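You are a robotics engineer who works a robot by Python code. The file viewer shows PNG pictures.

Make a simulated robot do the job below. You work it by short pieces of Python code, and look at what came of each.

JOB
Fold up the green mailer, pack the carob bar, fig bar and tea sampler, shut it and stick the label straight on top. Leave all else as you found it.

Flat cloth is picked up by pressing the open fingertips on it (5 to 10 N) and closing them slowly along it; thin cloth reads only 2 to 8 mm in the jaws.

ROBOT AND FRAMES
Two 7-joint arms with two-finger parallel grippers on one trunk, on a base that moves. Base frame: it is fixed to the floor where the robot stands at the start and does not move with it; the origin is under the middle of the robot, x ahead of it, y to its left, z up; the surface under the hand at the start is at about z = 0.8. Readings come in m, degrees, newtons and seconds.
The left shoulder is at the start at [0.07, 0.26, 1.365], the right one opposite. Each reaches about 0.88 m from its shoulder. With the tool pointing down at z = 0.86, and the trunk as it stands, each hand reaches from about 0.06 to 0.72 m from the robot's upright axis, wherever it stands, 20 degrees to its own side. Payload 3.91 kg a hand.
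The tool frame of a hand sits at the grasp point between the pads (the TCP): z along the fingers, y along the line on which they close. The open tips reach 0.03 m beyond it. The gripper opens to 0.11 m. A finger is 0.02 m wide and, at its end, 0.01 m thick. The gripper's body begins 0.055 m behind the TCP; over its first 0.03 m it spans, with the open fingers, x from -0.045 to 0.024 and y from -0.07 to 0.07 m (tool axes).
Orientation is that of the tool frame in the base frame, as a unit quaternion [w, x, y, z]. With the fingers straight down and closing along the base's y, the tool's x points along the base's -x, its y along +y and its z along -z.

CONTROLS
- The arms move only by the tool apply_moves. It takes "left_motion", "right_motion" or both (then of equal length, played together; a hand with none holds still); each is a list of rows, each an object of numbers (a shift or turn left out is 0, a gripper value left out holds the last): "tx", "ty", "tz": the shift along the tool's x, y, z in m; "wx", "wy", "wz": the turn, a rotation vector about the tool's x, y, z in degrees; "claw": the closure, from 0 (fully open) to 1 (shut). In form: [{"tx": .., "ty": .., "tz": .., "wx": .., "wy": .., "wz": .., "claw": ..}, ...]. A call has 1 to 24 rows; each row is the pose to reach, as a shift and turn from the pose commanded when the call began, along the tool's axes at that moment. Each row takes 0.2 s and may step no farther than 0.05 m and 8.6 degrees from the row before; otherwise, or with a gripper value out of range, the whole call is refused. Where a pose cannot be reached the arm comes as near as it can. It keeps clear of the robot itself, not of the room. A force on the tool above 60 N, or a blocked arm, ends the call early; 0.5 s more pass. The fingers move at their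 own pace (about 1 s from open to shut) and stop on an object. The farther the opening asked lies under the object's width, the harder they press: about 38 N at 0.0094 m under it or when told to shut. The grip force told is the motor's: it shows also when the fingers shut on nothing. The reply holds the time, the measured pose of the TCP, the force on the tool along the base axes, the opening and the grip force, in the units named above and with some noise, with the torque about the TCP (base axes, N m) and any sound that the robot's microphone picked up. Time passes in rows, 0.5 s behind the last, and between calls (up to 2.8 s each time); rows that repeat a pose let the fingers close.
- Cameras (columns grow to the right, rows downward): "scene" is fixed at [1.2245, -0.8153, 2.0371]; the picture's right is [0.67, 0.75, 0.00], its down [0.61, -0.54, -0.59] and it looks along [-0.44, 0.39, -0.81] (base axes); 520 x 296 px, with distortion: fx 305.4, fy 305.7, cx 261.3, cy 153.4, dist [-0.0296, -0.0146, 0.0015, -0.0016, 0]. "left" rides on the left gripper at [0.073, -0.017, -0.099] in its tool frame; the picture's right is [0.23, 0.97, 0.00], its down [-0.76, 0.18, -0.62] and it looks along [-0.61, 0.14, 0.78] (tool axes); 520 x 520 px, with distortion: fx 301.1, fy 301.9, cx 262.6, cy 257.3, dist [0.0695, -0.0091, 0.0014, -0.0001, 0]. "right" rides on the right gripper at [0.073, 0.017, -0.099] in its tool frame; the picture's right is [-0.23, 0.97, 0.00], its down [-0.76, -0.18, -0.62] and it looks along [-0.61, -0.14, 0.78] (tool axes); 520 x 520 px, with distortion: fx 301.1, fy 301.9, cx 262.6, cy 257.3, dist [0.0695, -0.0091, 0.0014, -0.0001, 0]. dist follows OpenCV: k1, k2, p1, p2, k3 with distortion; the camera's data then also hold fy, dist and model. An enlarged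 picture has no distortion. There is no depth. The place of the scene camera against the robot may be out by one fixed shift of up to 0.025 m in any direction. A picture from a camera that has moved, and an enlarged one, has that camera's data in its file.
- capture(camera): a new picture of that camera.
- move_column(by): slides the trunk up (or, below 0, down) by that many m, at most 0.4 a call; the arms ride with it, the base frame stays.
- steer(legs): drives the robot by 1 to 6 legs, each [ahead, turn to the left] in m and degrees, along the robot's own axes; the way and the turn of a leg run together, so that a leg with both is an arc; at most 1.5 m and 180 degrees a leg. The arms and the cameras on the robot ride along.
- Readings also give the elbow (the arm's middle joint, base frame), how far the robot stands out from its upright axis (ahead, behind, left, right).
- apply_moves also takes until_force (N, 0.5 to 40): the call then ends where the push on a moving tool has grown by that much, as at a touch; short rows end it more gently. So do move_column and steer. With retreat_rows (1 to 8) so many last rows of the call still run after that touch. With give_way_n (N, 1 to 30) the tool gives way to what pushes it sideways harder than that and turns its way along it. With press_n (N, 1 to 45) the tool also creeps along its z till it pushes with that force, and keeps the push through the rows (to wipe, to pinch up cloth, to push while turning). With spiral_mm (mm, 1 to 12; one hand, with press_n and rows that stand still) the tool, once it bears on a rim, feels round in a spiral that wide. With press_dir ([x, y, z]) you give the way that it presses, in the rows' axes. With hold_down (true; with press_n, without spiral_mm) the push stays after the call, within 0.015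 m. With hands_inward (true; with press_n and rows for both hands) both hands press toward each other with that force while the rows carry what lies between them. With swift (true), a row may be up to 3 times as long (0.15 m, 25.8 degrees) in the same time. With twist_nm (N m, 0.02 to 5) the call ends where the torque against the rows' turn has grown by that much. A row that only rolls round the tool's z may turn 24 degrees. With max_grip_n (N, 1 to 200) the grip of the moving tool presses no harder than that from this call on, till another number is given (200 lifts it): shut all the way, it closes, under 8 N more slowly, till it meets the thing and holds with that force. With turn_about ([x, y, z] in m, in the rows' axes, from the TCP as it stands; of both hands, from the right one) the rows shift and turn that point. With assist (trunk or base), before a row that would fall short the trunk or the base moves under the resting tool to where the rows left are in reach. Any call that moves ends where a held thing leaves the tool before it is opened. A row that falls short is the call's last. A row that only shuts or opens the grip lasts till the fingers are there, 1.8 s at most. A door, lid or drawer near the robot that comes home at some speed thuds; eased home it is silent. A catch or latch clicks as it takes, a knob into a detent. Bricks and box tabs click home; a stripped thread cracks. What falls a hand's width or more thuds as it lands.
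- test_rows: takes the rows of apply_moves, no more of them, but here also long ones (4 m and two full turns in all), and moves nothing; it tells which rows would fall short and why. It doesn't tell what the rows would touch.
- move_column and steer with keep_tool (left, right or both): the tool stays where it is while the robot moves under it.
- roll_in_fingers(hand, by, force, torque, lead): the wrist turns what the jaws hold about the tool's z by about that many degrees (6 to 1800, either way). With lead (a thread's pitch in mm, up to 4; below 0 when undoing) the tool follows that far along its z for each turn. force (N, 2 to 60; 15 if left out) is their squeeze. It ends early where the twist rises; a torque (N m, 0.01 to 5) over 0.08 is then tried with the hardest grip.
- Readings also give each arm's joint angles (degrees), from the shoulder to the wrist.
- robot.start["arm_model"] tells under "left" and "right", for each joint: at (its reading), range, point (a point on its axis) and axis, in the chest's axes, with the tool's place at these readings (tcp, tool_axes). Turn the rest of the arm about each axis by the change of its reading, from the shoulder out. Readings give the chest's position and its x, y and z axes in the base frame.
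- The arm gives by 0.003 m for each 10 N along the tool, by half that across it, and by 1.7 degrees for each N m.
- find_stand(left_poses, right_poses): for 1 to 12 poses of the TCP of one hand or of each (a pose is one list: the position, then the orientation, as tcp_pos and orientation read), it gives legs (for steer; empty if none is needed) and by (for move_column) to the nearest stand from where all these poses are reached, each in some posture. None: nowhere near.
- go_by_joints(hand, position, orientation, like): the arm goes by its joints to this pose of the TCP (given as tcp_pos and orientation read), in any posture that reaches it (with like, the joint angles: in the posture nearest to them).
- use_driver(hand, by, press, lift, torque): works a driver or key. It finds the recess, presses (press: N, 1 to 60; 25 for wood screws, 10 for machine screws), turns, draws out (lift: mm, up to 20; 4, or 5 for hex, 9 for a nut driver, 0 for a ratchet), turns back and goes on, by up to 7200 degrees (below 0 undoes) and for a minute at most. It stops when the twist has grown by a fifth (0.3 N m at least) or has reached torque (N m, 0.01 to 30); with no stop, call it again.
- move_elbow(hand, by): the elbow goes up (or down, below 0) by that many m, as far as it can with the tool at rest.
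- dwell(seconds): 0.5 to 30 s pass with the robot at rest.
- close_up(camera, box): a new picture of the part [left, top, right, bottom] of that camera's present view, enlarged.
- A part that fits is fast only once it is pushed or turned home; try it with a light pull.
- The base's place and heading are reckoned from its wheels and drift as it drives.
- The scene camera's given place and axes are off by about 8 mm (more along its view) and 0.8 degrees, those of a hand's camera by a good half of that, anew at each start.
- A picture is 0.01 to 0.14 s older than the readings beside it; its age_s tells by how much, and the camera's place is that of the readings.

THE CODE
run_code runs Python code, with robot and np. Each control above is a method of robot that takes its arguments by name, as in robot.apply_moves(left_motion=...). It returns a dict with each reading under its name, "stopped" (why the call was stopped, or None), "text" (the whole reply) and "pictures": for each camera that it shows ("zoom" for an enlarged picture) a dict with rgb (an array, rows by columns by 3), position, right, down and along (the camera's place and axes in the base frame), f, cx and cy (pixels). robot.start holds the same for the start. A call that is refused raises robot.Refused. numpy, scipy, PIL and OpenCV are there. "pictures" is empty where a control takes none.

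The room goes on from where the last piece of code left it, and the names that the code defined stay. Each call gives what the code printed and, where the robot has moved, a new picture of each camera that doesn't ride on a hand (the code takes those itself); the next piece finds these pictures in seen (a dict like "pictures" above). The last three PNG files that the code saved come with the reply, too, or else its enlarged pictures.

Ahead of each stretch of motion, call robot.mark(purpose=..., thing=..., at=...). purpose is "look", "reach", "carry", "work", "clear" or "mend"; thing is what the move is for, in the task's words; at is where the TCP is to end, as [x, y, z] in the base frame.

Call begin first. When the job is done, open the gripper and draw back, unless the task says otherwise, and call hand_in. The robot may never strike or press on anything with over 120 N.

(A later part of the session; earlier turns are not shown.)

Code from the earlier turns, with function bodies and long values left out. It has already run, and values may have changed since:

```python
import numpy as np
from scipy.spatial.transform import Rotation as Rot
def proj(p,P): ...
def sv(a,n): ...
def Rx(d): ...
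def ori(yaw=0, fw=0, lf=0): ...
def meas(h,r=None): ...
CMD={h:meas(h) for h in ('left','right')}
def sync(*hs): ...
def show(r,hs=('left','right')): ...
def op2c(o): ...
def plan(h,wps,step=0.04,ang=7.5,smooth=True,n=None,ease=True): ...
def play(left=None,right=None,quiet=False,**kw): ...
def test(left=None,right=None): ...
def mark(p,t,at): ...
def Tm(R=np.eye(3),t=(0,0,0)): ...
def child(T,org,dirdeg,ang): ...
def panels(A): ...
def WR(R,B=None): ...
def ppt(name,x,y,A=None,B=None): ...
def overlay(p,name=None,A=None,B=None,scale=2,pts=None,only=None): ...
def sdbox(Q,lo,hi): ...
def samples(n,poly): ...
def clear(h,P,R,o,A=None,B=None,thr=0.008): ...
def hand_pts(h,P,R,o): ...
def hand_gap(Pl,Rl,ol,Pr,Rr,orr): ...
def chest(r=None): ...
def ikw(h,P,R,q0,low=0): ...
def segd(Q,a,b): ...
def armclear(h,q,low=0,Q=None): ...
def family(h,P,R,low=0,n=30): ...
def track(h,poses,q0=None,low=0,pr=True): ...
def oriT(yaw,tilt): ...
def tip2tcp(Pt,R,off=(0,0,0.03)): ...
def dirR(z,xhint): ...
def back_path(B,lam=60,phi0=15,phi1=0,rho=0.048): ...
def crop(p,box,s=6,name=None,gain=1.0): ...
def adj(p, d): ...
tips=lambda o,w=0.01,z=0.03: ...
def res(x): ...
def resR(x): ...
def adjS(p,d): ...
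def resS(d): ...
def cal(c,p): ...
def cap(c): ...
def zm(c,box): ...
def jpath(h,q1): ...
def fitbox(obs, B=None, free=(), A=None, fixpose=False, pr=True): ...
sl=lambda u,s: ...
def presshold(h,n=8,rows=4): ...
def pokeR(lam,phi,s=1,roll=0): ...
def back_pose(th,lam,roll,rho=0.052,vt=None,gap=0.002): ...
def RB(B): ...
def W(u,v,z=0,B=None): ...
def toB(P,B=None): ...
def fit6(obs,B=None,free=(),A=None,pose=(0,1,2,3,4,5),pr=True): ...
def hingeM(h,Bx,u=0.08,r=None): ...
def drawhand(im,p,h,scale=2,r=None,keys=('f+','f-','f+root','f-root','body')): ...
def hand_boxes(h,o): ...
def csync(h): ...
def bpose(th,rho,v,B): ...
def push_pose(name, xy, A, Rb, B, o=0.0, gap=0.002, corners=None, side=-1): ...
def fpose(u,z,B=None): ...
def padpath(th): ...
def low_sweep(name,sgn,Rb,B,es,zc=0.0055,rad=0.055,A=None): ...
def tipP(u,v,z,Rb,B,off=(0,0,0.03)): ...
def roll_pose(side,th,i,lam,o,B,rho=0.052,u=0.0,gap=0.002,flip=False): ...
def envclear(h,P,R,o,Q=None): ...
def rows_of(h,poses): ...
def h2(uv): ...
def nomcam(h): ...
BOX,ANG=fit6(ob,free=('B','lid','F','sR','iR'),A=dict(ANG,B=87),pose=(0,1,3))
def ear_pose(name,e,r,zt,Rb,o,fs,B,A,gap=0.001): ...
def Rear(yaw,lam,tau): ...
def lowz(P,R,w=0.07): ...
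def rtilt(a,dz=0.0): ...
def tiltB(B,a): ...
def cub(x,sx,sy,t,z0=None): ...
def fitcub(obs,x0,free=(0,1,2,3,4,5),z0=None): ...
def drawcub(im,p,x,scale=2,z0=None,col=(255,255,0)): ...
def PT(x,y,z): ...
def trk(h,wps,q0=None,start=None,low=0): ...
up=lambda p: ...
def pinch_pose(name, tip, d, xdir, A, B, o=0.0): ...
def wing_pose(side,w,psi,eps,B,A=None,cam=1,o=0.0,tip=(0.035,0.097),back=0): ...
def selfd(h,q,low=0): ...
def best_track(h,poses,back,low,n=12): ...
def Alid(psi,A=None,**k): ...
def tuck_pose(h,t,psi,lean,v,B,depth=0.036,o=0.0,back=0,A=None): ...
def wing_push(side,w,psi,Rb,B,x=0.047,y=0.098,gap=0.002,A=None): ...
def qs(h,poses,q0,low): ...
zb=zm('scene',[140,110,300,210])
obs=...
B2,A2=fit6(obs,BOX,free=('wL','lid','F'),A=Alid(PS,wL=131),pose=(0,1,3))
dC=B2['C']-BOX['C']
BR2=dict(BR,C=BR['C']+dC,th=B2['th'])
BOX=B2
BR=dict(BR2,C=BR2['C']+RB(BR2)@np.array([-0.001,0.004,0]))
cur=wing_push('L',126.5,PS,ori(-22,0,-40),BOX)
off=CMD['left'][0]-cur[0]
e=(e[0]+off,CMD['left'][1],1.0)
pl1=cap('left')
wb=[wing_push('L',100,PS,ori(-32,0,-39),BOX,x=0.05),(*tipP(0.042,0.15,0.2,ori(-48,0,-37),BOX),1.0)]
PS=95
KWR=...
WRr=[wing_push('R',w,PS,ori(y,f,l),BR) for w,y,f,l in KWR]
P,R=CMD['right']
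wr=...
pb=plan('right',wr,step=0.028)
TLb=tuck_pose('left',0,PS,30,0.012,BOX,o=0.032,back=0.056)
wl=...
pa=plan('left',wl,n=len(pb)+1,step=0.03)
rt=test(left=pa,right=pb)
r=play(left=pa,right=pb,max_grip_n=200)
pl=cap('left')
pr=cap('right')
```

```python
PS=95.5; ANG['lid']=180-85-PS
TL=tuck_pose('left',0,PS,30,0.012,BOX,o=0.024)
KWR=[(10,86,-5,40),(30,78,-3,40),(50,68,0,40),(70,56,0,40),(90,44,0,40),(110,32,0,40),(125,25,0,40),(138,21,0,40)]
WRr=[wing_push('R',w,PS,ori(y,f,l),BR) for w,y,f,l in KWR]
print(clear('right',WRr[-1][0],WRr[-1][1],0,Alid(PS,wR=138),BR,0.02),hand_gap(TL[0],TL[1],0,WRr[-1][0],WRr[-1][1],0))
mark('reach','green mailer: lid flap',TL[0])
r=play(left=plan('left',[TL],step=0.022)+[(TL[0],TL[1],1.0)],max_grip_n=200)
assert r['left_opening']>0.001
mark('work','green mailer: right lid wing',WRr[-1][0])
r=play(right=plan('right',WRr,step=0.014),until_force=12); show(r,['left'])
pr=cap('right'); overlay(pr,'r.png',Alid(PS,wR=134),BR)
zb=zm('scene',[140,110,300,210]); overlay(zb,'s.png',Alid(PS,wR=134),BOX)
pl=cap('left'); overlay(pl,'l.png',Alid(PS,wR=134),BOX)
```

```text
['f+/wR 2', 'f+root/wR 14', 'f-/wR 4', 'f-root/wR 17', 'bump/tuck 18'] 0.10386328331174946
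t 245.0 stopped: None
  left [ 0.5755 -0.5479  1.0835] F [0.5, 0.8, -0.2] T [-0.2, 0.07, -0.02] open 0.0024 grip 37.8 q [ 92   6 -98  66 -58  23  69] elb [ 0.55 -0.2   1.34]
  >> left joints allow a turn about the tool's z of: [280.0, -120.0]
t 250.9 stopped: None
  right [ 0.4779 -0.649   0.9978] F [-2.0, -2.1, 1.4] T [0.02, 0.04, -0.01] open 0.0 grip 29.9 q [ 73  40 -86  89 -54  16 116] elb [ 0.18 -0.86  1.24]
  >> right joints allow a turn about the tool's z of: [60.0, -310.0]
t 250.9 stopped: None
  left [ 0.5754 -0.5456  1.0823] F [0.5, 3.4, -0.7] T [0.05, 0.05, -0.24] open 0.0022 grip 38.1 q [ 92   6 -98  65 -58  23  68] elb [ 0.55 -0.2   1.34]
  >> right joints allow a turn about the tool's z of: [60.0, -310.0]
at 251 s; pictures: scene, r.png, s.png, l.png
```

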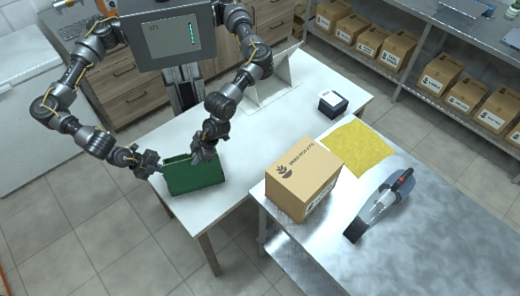

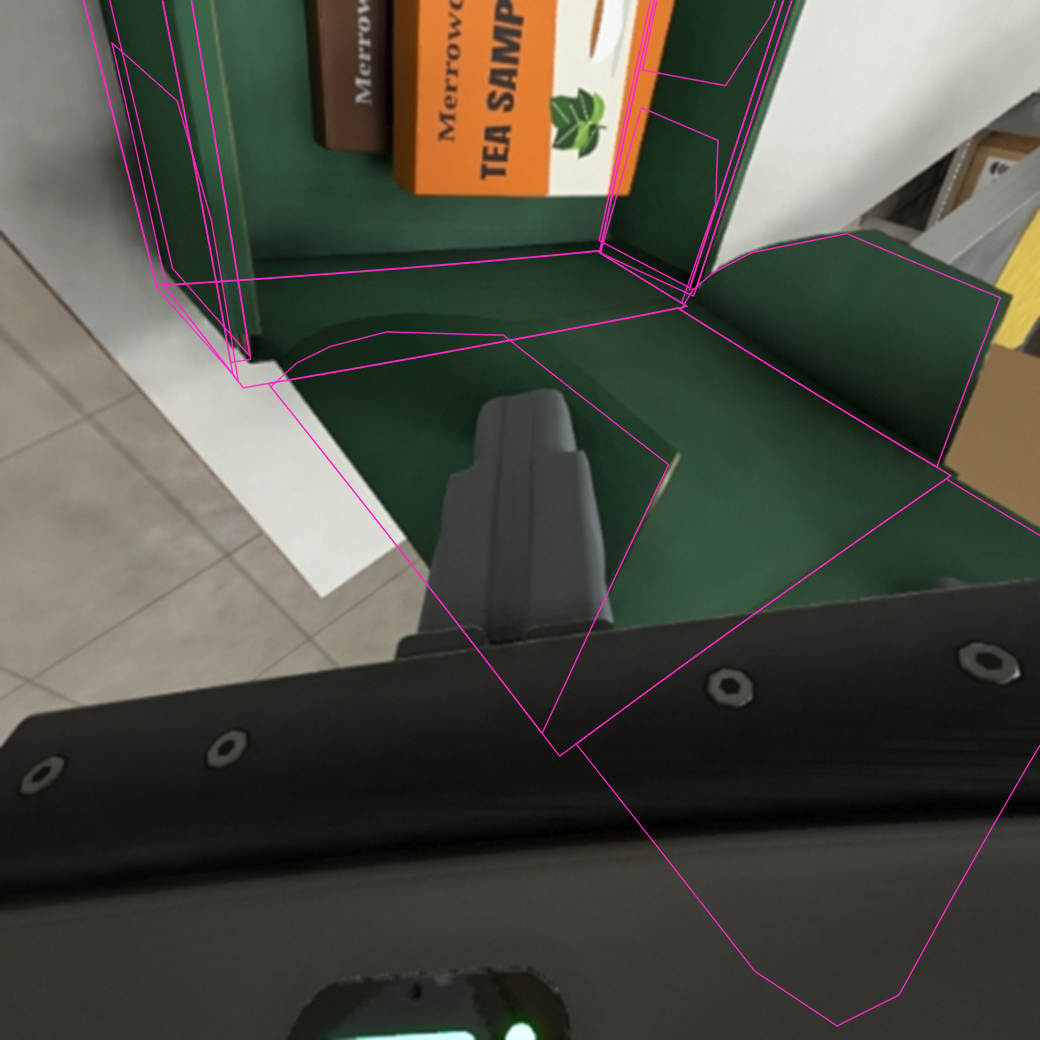

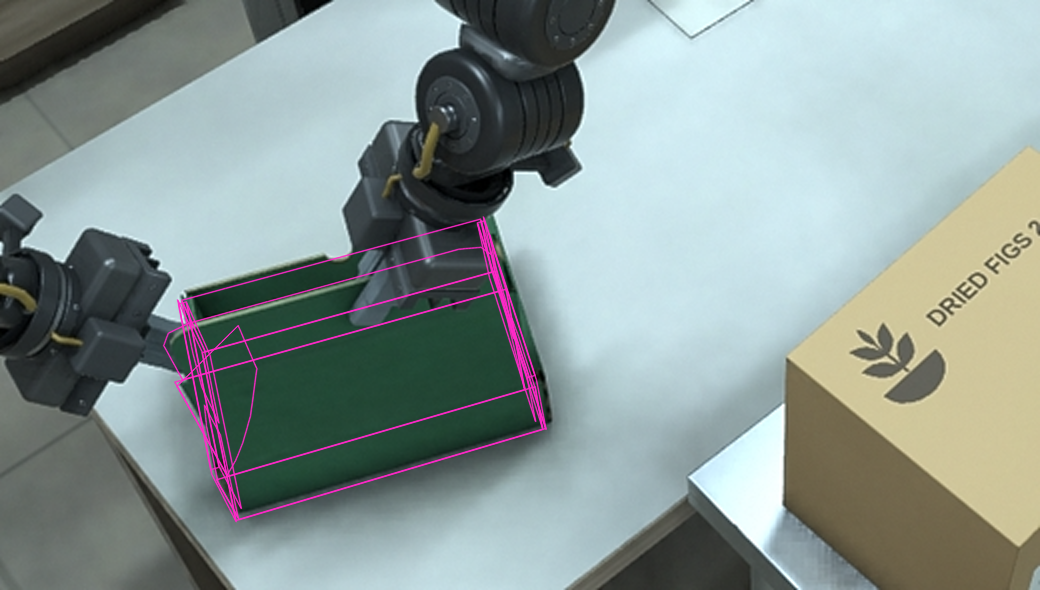

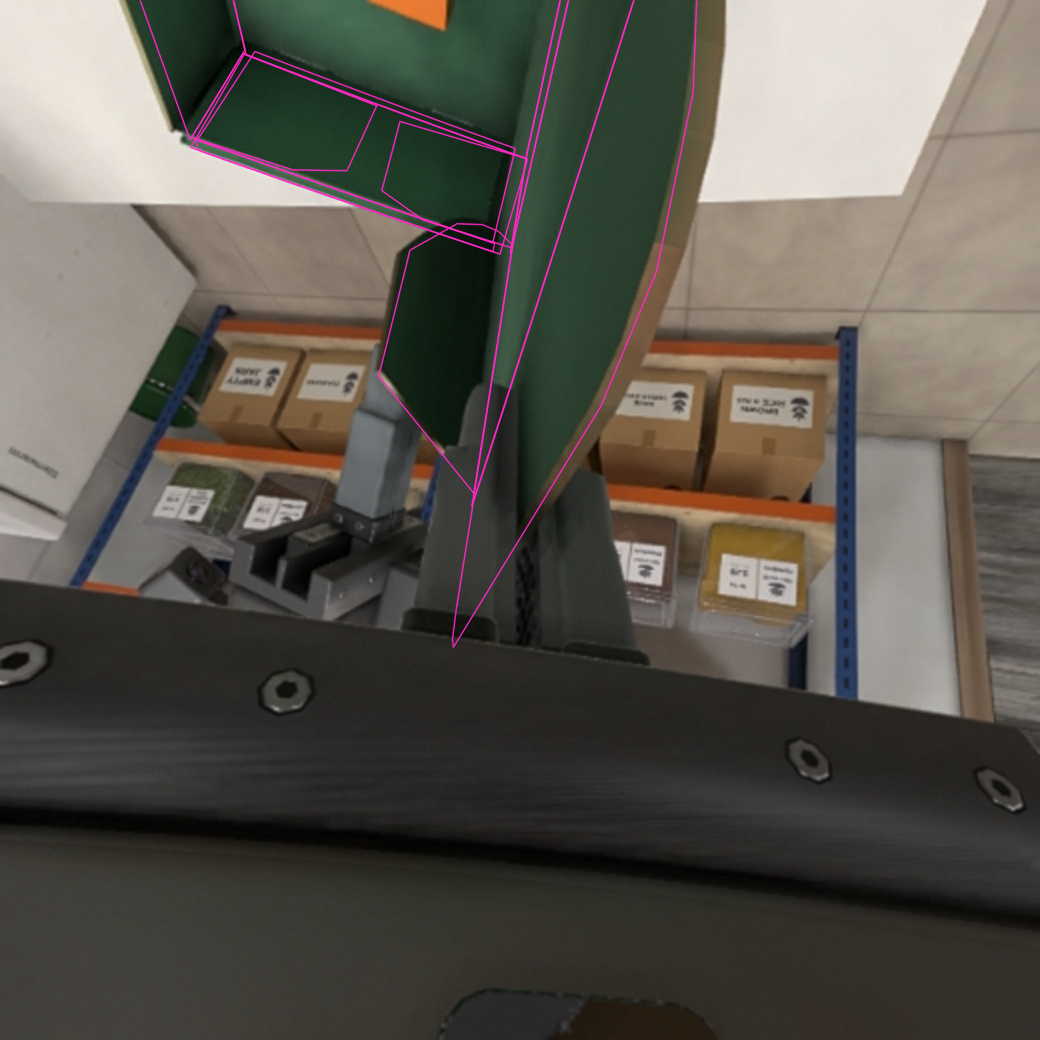

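```python
obs=[(pr,'wR',(0.063,0.125),h2((679,453))),(pr,'lid',(0.002,-0.111),h2((277,362))),(pr,'wL',(0.063,-0.125),h2((1012,296))),(pr,'wL',(0,-0.147),h2((945,465))),(pr,'wL',(0.062,-0.062),h2((868,229))),(pr,'pR',(0.006,0.077),h2((260,334)))]
print([np.round(proj(p,ppt(n,*xy,A=Alid(PS,wR=134),B=BR))[0]*2+.5) for p,n,xy,_ in obs])
BR3,A3=fit6(obs,BR,free=('wL','wR','lid'),A=Alid(PS,wR=134),pose=(0,1,3))
overlay(pr,'r.png',A3,BR3)
obs2=[(zb,'base',(0.08,-0.1215),h2((239,513))),(zb,'base',(0.08,0.1215),h2((551,423))),(zb,'F',(0.072,0.119),h2((184,290))),(pl,'F',(0.072,0.119),h2((174,131))),(pl,'base',(-0.079,-0.1155),h2((243,45)))]
print([np.round(proj(p,ppt(n,*xy,A=A3,B=BOX))[0]*2+.5) for p,n,xy,_ in obs2])
B3,A4=fit6(obs2,BOX,free=('F',),A=A3,pose=(0,1,3)); overlay(zb,'s.png',A4,B3); overlay(pl,'l.png',A4,B3)
```

```text
[array([668., 464.]), array([270., 386.]), array([1000.,  297.]), array([936., 467.]), array([846., 233.]), array([250., 359.])]
box [ 0.4596 -0.5253  0.8006] th -21.9 pitch 0.0 roll 0.0 {'wL': 81.9, 'wR': 130.1, 'lid': -3.0} res [ 1.1 -0.7  0.7  1.   1.6  0.2 -3.8 -0.4 -0.8 -1.2 -0.8  0.5]
[array([235., 520.]), array([545., 428.]), array([181., 300.]), array([190., 140.]), array([245.,  43.])]
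box [ 0.4636 -0.5299  0.8028] th -20.6 pitch 0.0 roll 0.0 {'F': 83.4} res [ 0.5  2.5 -1.5 -0.6 -1.6  1.1 -0.5  0.3 -0.  -2.2]
at 251 s; pictures: r.png, s.png, l.png
```

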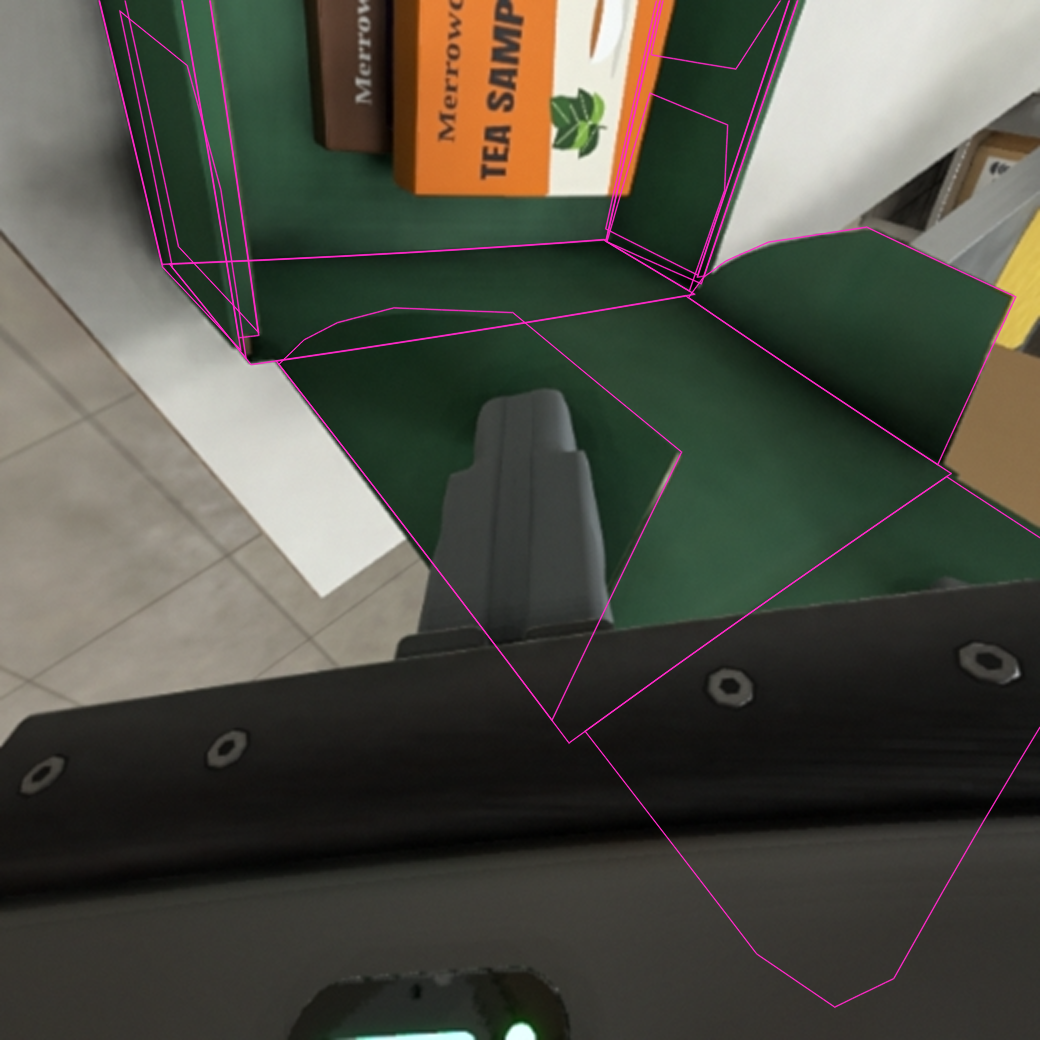

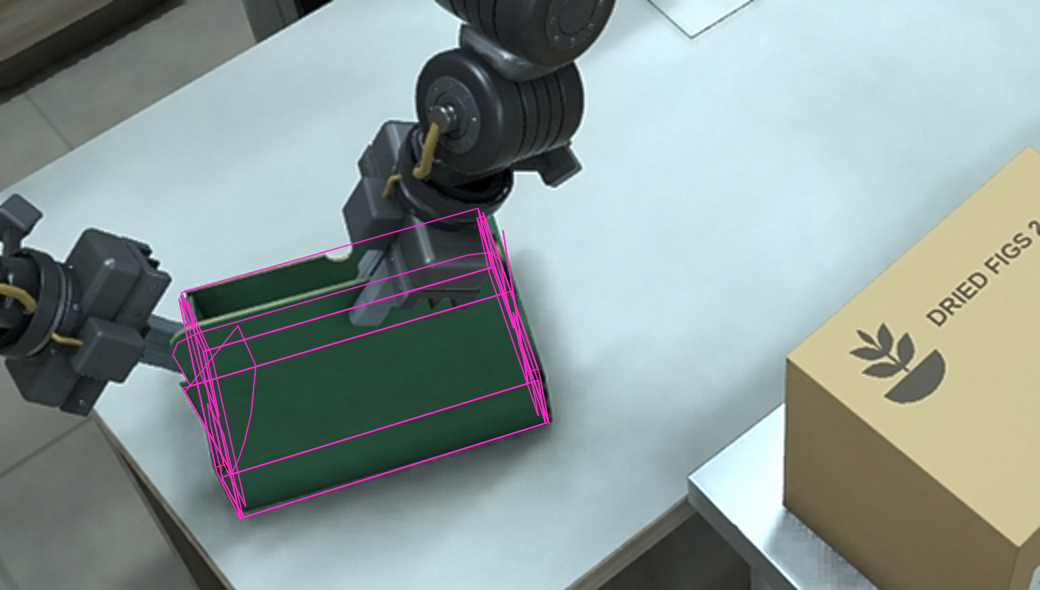

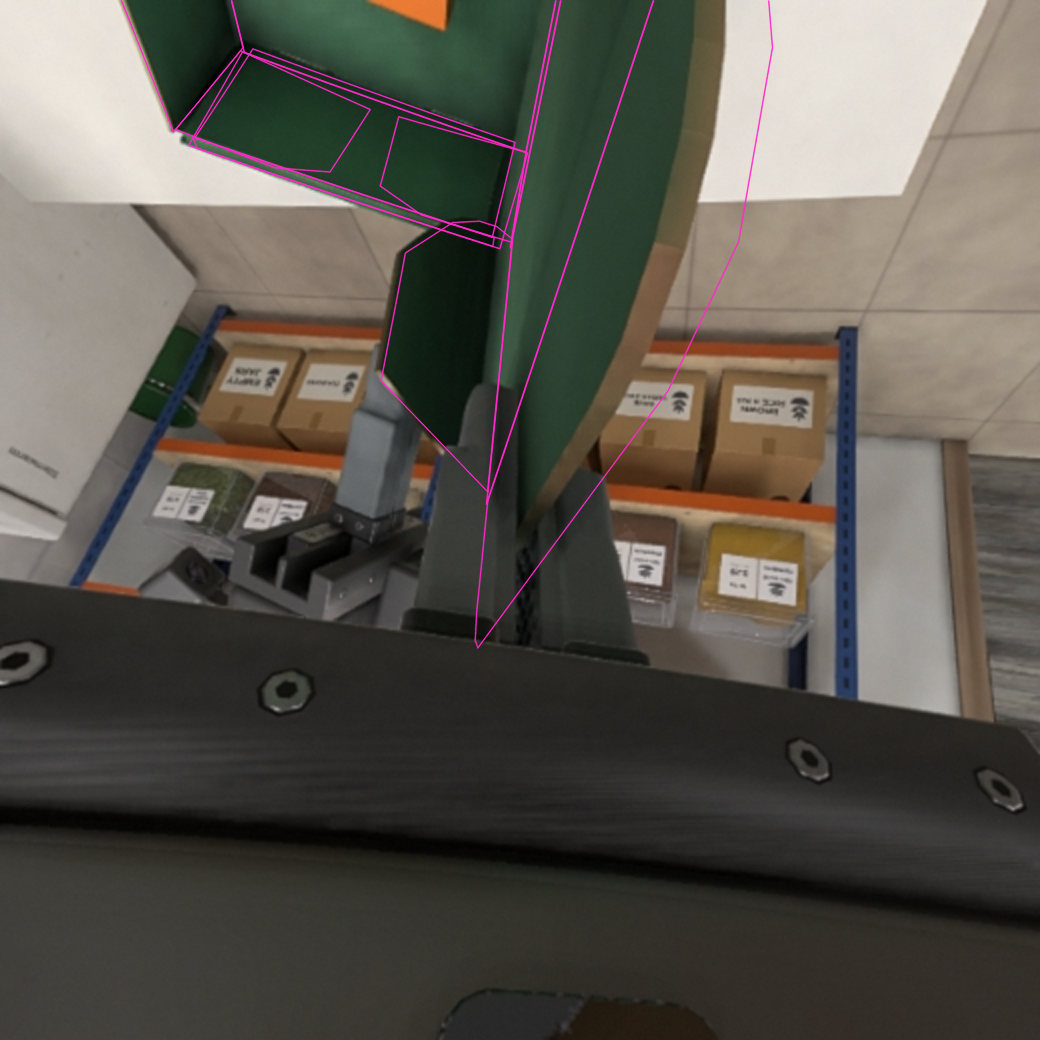

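```python
zw=zm('scene',[206,138,236,188]); im=np.clip(up(zw).astype(float)*1.8,0,255).astype(np.uint8); sv(im,'a.png')
z2=zm('right',[330,90,520,250]); sv(np.clip(up(z2).astype(float)*1.5,0,255).astype(np.uint8),'b.png')
print(zw['rgb'].shape,z2['rgb'].shape)
for w in (80,85,90): print(w,[np.round(proj(zw,ppt('wL',*xy,A=dict(A3,wL=w),B=B3))[0]*2+.5) for xy in ((0,-0.002),(0,-0.147),(0.063,-0.125),(0.062,-0.062))])
```

```text
(295, 520, 3) (520, 520, 3)
80 [array([520., 433.]), array([492., 257.]), array([476., 127.]), array([490., 213.])]
85 [array([520., 433.]), array([492., 257.]), array([461., 130.]), array([475., 215.])]
90 [array([520., 433.]), array([492., 257.]), array([445., 134.]), array([461., 219.])]
at 251 s; pictures: a.png, b.png
```

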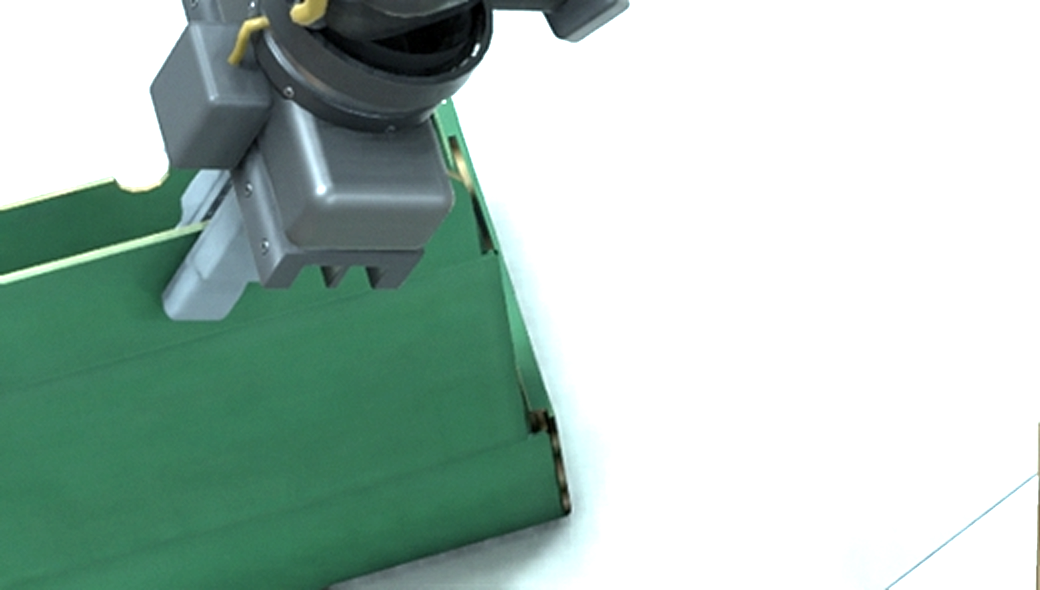

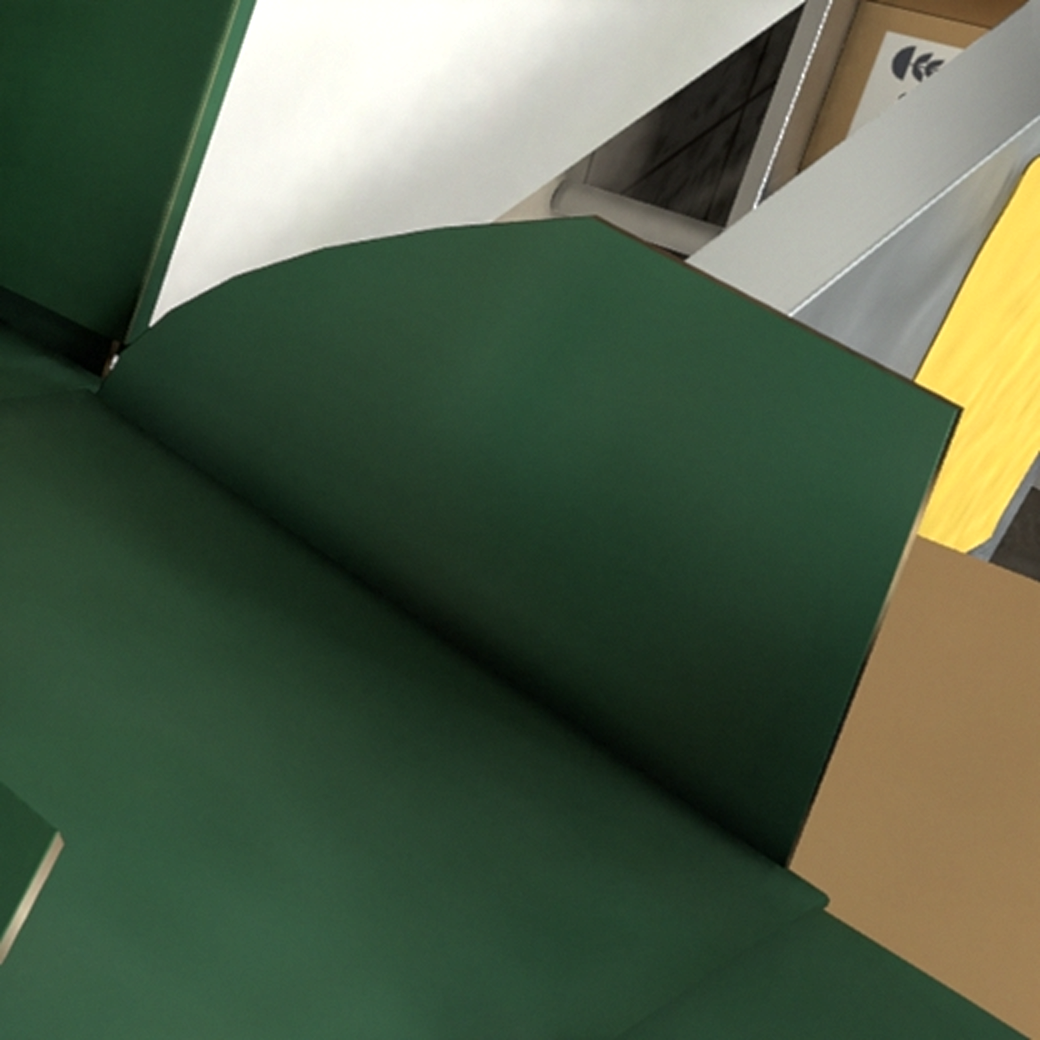

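```python
BR=dict(BR3,th=-21.3); BOX=dict(B3,th=-21.3); ANG.update(wL=87,wR=87,lid=-2.0,F=86); PS=97
cur=wing_push('R',130,PS,ori(21,0,40),BR); e=wing_push('R',136.5,PS,ori(21,0,40),BR); e=(CMD['right'][0]+e[0]-cur[0],CMD['right'][1],1.0)
def backstop(v,B,z=0.056,gap=0.0015,Rb=ori(90,-15,45)):
    cs=np.array([(a,b,0.03) for a in (-0.01,0.01) for b in (-0.01,0.01)])
    return push_pose('B',(z,v),ANG,Rb,B,corners=cs,gap=0.002+gap)
BS=backstop(-0.078,BR); print(toB(BS[0]+BS[1][:,2]*0.03,BR),clear('right',BS[0],BS[1],0,Alid(112),BR,0.012))
w=[wing_push('R',105,PS,ori(29,0,40),BR,x=0.05),(*tipP(0.055,-0.15,0.165,ori(45,-2,41),BR),1.0),(*tipP(0.10,-0.155,0.115,ori(72,-9,43),BR),1.0),(*tipP(0.11,-0.115,0.075,ori(87,-14,45),BR),1.0),BS]
mark('work','green mailer: right lid wing',e[0])
r=play(right=[((CMD['right'][0]+e[0])/2,e[1],1.0),e,e]); pr1=cap('right')
p=plan('right',w,step=0.028); print([c for x in p for c in clear('right',x[0],x[1],0,ANG,BR,0.008)])
rt=test(right=p); assert 'every row' in rt['text']
mark('reach','green mailer: back wall',BS[0])
r=play(right=p); show(r,['left'])
overlay(pr1,'r0.png',dict(A3,wR=136),BR3)
pr=cap('right'); overlay(pr,'r.png',ANG,BR)
zw=zm('scene',[150,140,240,205]); overlay(zw,'s.png',ANG,BOX)
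```

```text
[ 0.0985 -0.078   0.0546] ['f+/B 4', 'f+root/B 3', 'f+root/eBR 11', 'body/lid 10', 'bump/lid -0', 'f+/lid 6', 'f+root/lid -0', 'body/wR 10', 'bump/wR -0', 'f+/wR 12', 'f+root/wR -0']
  !! off by right [-0.0006 -0.004  -0.0005]
t 251.6 stopped: None
  right [ 0.4819 -0.6485  0.9979] F [-5.1, -2.8, -0.1] T [0.0, 0.03, 0.03] open 0.0 grip 29.1 q [ 74  40 -86  88 -54  16 116] elb [ 0.19 -0.86  1.25]
  >> right joints allow a turn about the tool's z of: [60.0, -310.0]
['f+/wR -1', 'f+root/wR -7', 'f-/wR -5', 'f-root/wR -1', 'f+/wR -4', 'f+root/wR 7', 'f-/wR 1', 'f+/B 7', 'f+root/B 6', 'f+root/lid 6', 'f+root/wR 6', 'f+/B 4', 'f+root/B 3', 'f+/lid 6', 'f+root/lid 3', 'f+root/wR 5']
TEST 12 rows: every row is in reach
t 254.5 stopped: None
  right [ 0.5226 -0.6582  0.8739] F [1.2, -0.6, -0.7] T [0.0, 0.0, -0.01] open 0.0 grip 29.3 q [  71   14 -120   35  -38   61   40] elb [ 0.29 -0.74  1.19]
  >> right joints allow a turn about the tool's z of: [150.0, -250.0]
t 254.5 stopped: None
  left [ 0.5738 -0.545   1.0821] F [0.0, 0.6, 0.1] T [0.05, 0.01, -0.06] open 0.0022 grip 38.0 q [ 92   6 -98  66 -58  23  69] elb [ 0.55 -0.21  1.34]
  >> right joints allow a turn about the tool's z of: [150.0, -250.0]
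at 255 s; pictures: scene, r0.png, r.png, s.png
```

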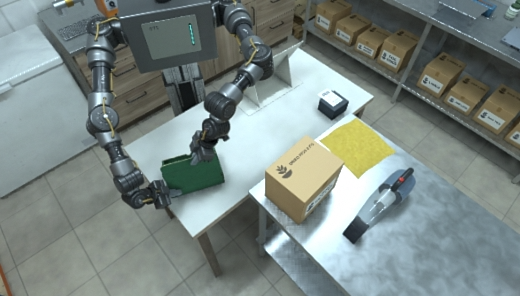

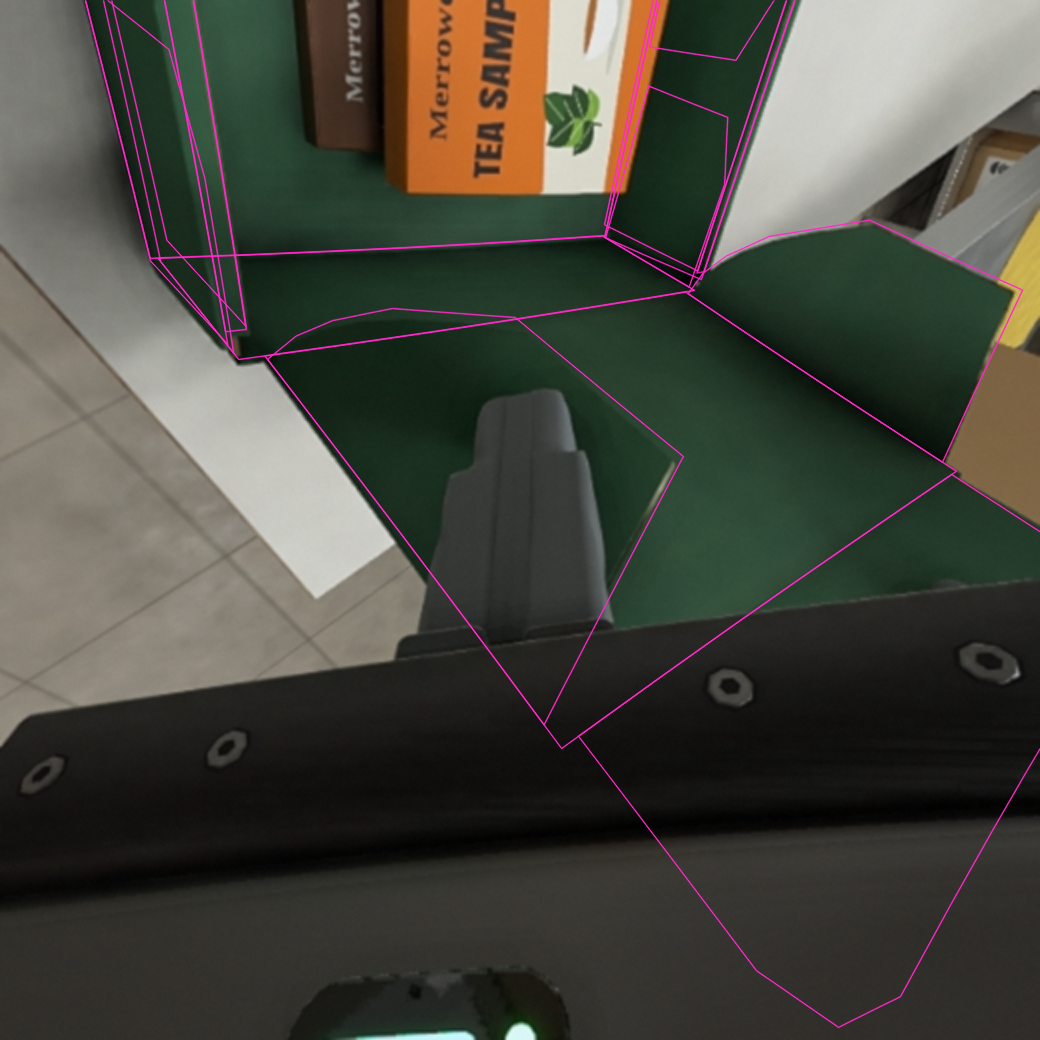

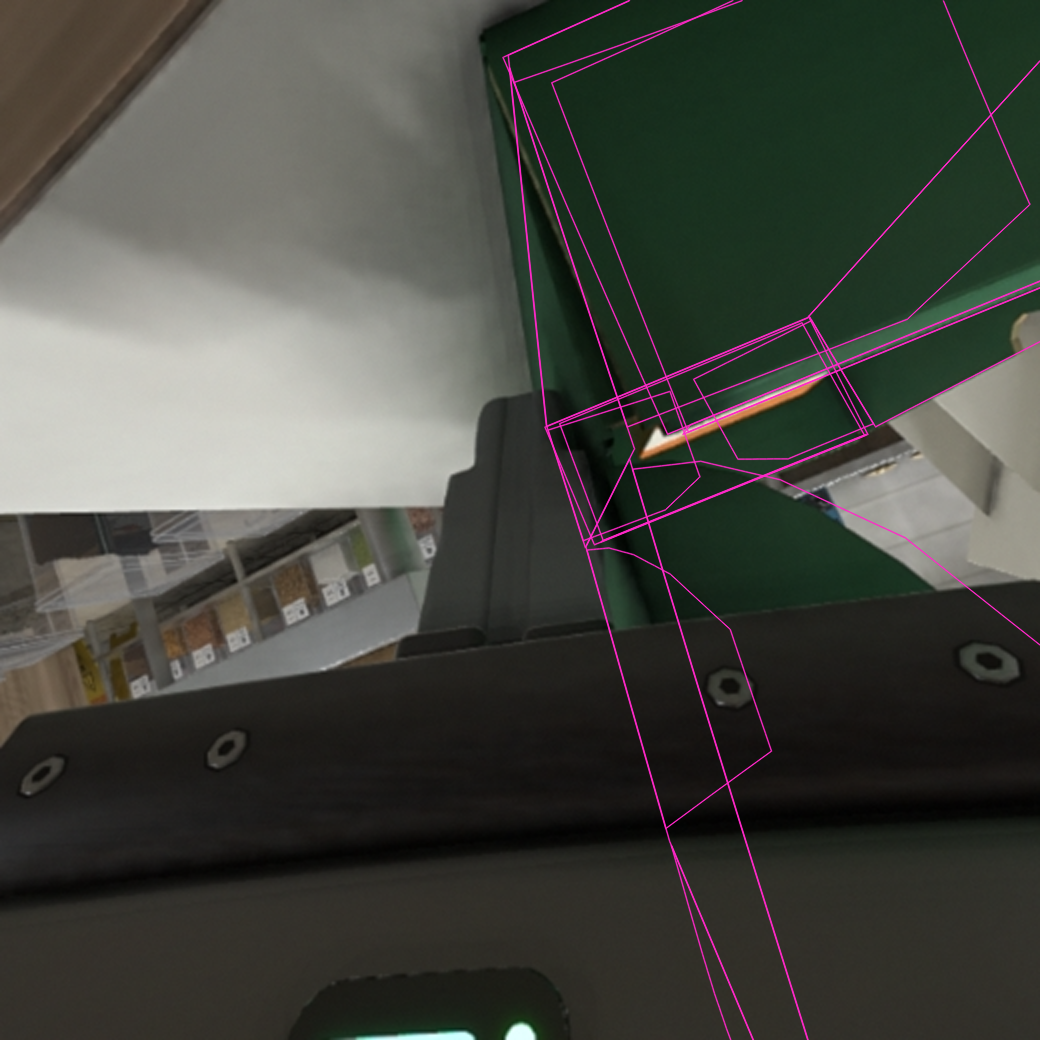

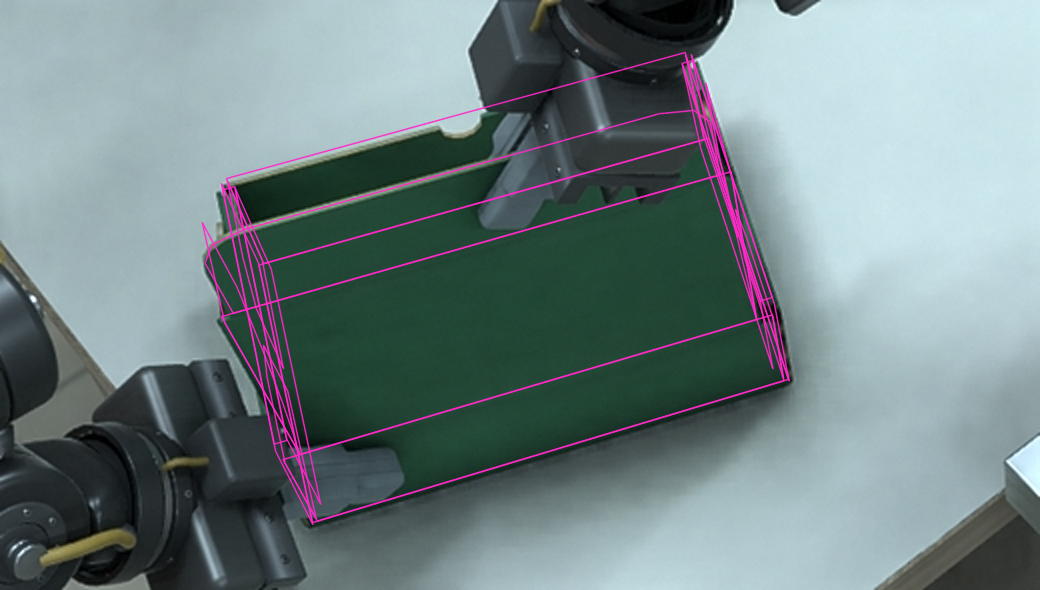

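```python
ANG['wR']=94; BR=dict(BR,C=W(0.004,-0.002,0,BR)); BOX=dict(BOX,C=W(0.002,-0.001,0,BOX))
P0,R0=meas('left'); CMD['left']=(P0,R0)
tp=tuck_pose('left',0,PS,30,0.012,BOX); print('hand vs model',RB(BOX).T@(P0-tp[0]),np.degrees(Rot.from_matrix(RB(BOX).T@R0@tp[1].T@RB(BOX)).as_rotvec()))
Hh=ppt('lid',0,0); ax=RB(BOX)[:,1]
cre0=P0+R0@(tp[1].T@(ppt('tuck',0,0.012,A=Alid(PS))-tp[0])); cb=toB(cre0,BOX)-toB(Hh,BOX); ps0=np.degrees(np.arctan2(cb[2],-cb[0])); print('crease',cb,np.hypot(cb[0],cb[2]),ps0)
def rot(a): return Rot.from_rotvec(np.radians(a)*ax).as_matrix()
def fold(t,psi,c=1.0,back=0):
    Ml=rot(psi-ps0); cre=Hh+Ml@(cre0-Hh); M=rot(psi-ps0-t+ (ps0-95.5)*min(1,t/30)); R=M@R0
    return cre+M@(P0-cre0)-R[:,2]*back,R,c
WT=[fold(t,ps0+(104-ps0)*min(1,t/70)) for t in np.linspace(8,90,11)]
x=WT[-1]; y=tuck_pose('left',90,104,30,0.012,BOX); print(RB(BOX).T@(x[0]-y[0]),np.degrees(Rot.from_matrix(x[1].T@y[1]).magnitude()))
print(clear('left',x[0],x[1],0.002,Alid(104,tuck=90),BOX,0.02), clear('right',*CMD['right'],0,Alid(104),BR,0.012))
pF=plan('left',WT,step=0.02,ang=6); test(left=pF); track('left',pF)
```

```text
hand vs model [-0.0067 -0.     -0.0017] [-0.3277 -1.3012 -0.3226]
crease [0.0131 0.0117 0.1501] 0.15063247451865697 94.9862973559134
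[-0.0004 -0.     -0.002 ] 0.5009607097966319
['f+/tuck -0', 'f+root/tuck -0', 'f-/tuck 2', 'f-root/tuck 2'] ['f+/B 0', 'f+root/B -0', 'f-/B 10', 'f+root/eBR 11', 'body/lid 9', 'bump/lid -1', 'f+/lid 3', 'f+root/lid -1', 'body/wR 9', 'bump/wR -1', 'f+/wR 11', 'f+root/wR 0']
TEST 15 rows: every row is in reach
   end q [  82    4 -144  103   63  -64  -11] err 0.0003 clr 0.171 elb [ 0.55 -0.2   1.25]
at 255 s; pictures: scene
```

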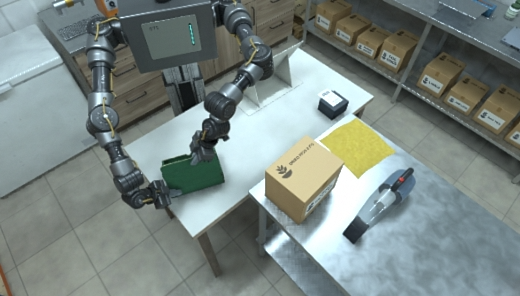

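```python
WT=[fold(t,ps0+(101-ps0)*min(1,t/70)) for t in np.linspace(8,87,11)]
pF=plan('left',WT,step=0.02,ang=6); rt=test(left=pF); assert 'every row' in rt['text']
mark('work','green mailer: lid flap',WT[-1][0])
r=play(left=pF,until_force=14,max_grip_n=22); show(r,['right'])
Af=Alid(101,tuck=87)
pl=cap('left'); overlay(pl,'l.png',Af,BOX)
zw=zm('scene',[150,130,240,205]); overlay(zw,'s.png',Af,BOX)
pr=cap('right'); overlay(pr,'r.png',Af,BR)
```

```text
TEST 15 rows: every row is in reach
t 258.1 stopped: None
  left [ 0.5322 -0.5315  1.0383] F [-1.6, 0.8, 0.7] T [0.01, 0.18, -0.31] open 0.0024 grip 23.6 q [  81    4 -144  104   65  -64  -12] elb [ 0.54 -0.2   1.25]
  >> left joints allow a turn about the tool's z of: [160.0, -260.0]
t 258.1 stopped: None
  right [ 0.5223 -0.6581  0.8756] F [2.3, -1.3, -1.5] T [0.0, -0.02, -0.02] open 0.0 grip 29.7 q [  72   14 -121   35  -36   61   42] elb [ 0.29 -0.74  1.2 ]
  >> left joints allow a turn about the tool's z of: [160.0, -260.0]
at 258 s; pictures: scene, l.png, s.png, r.png
```

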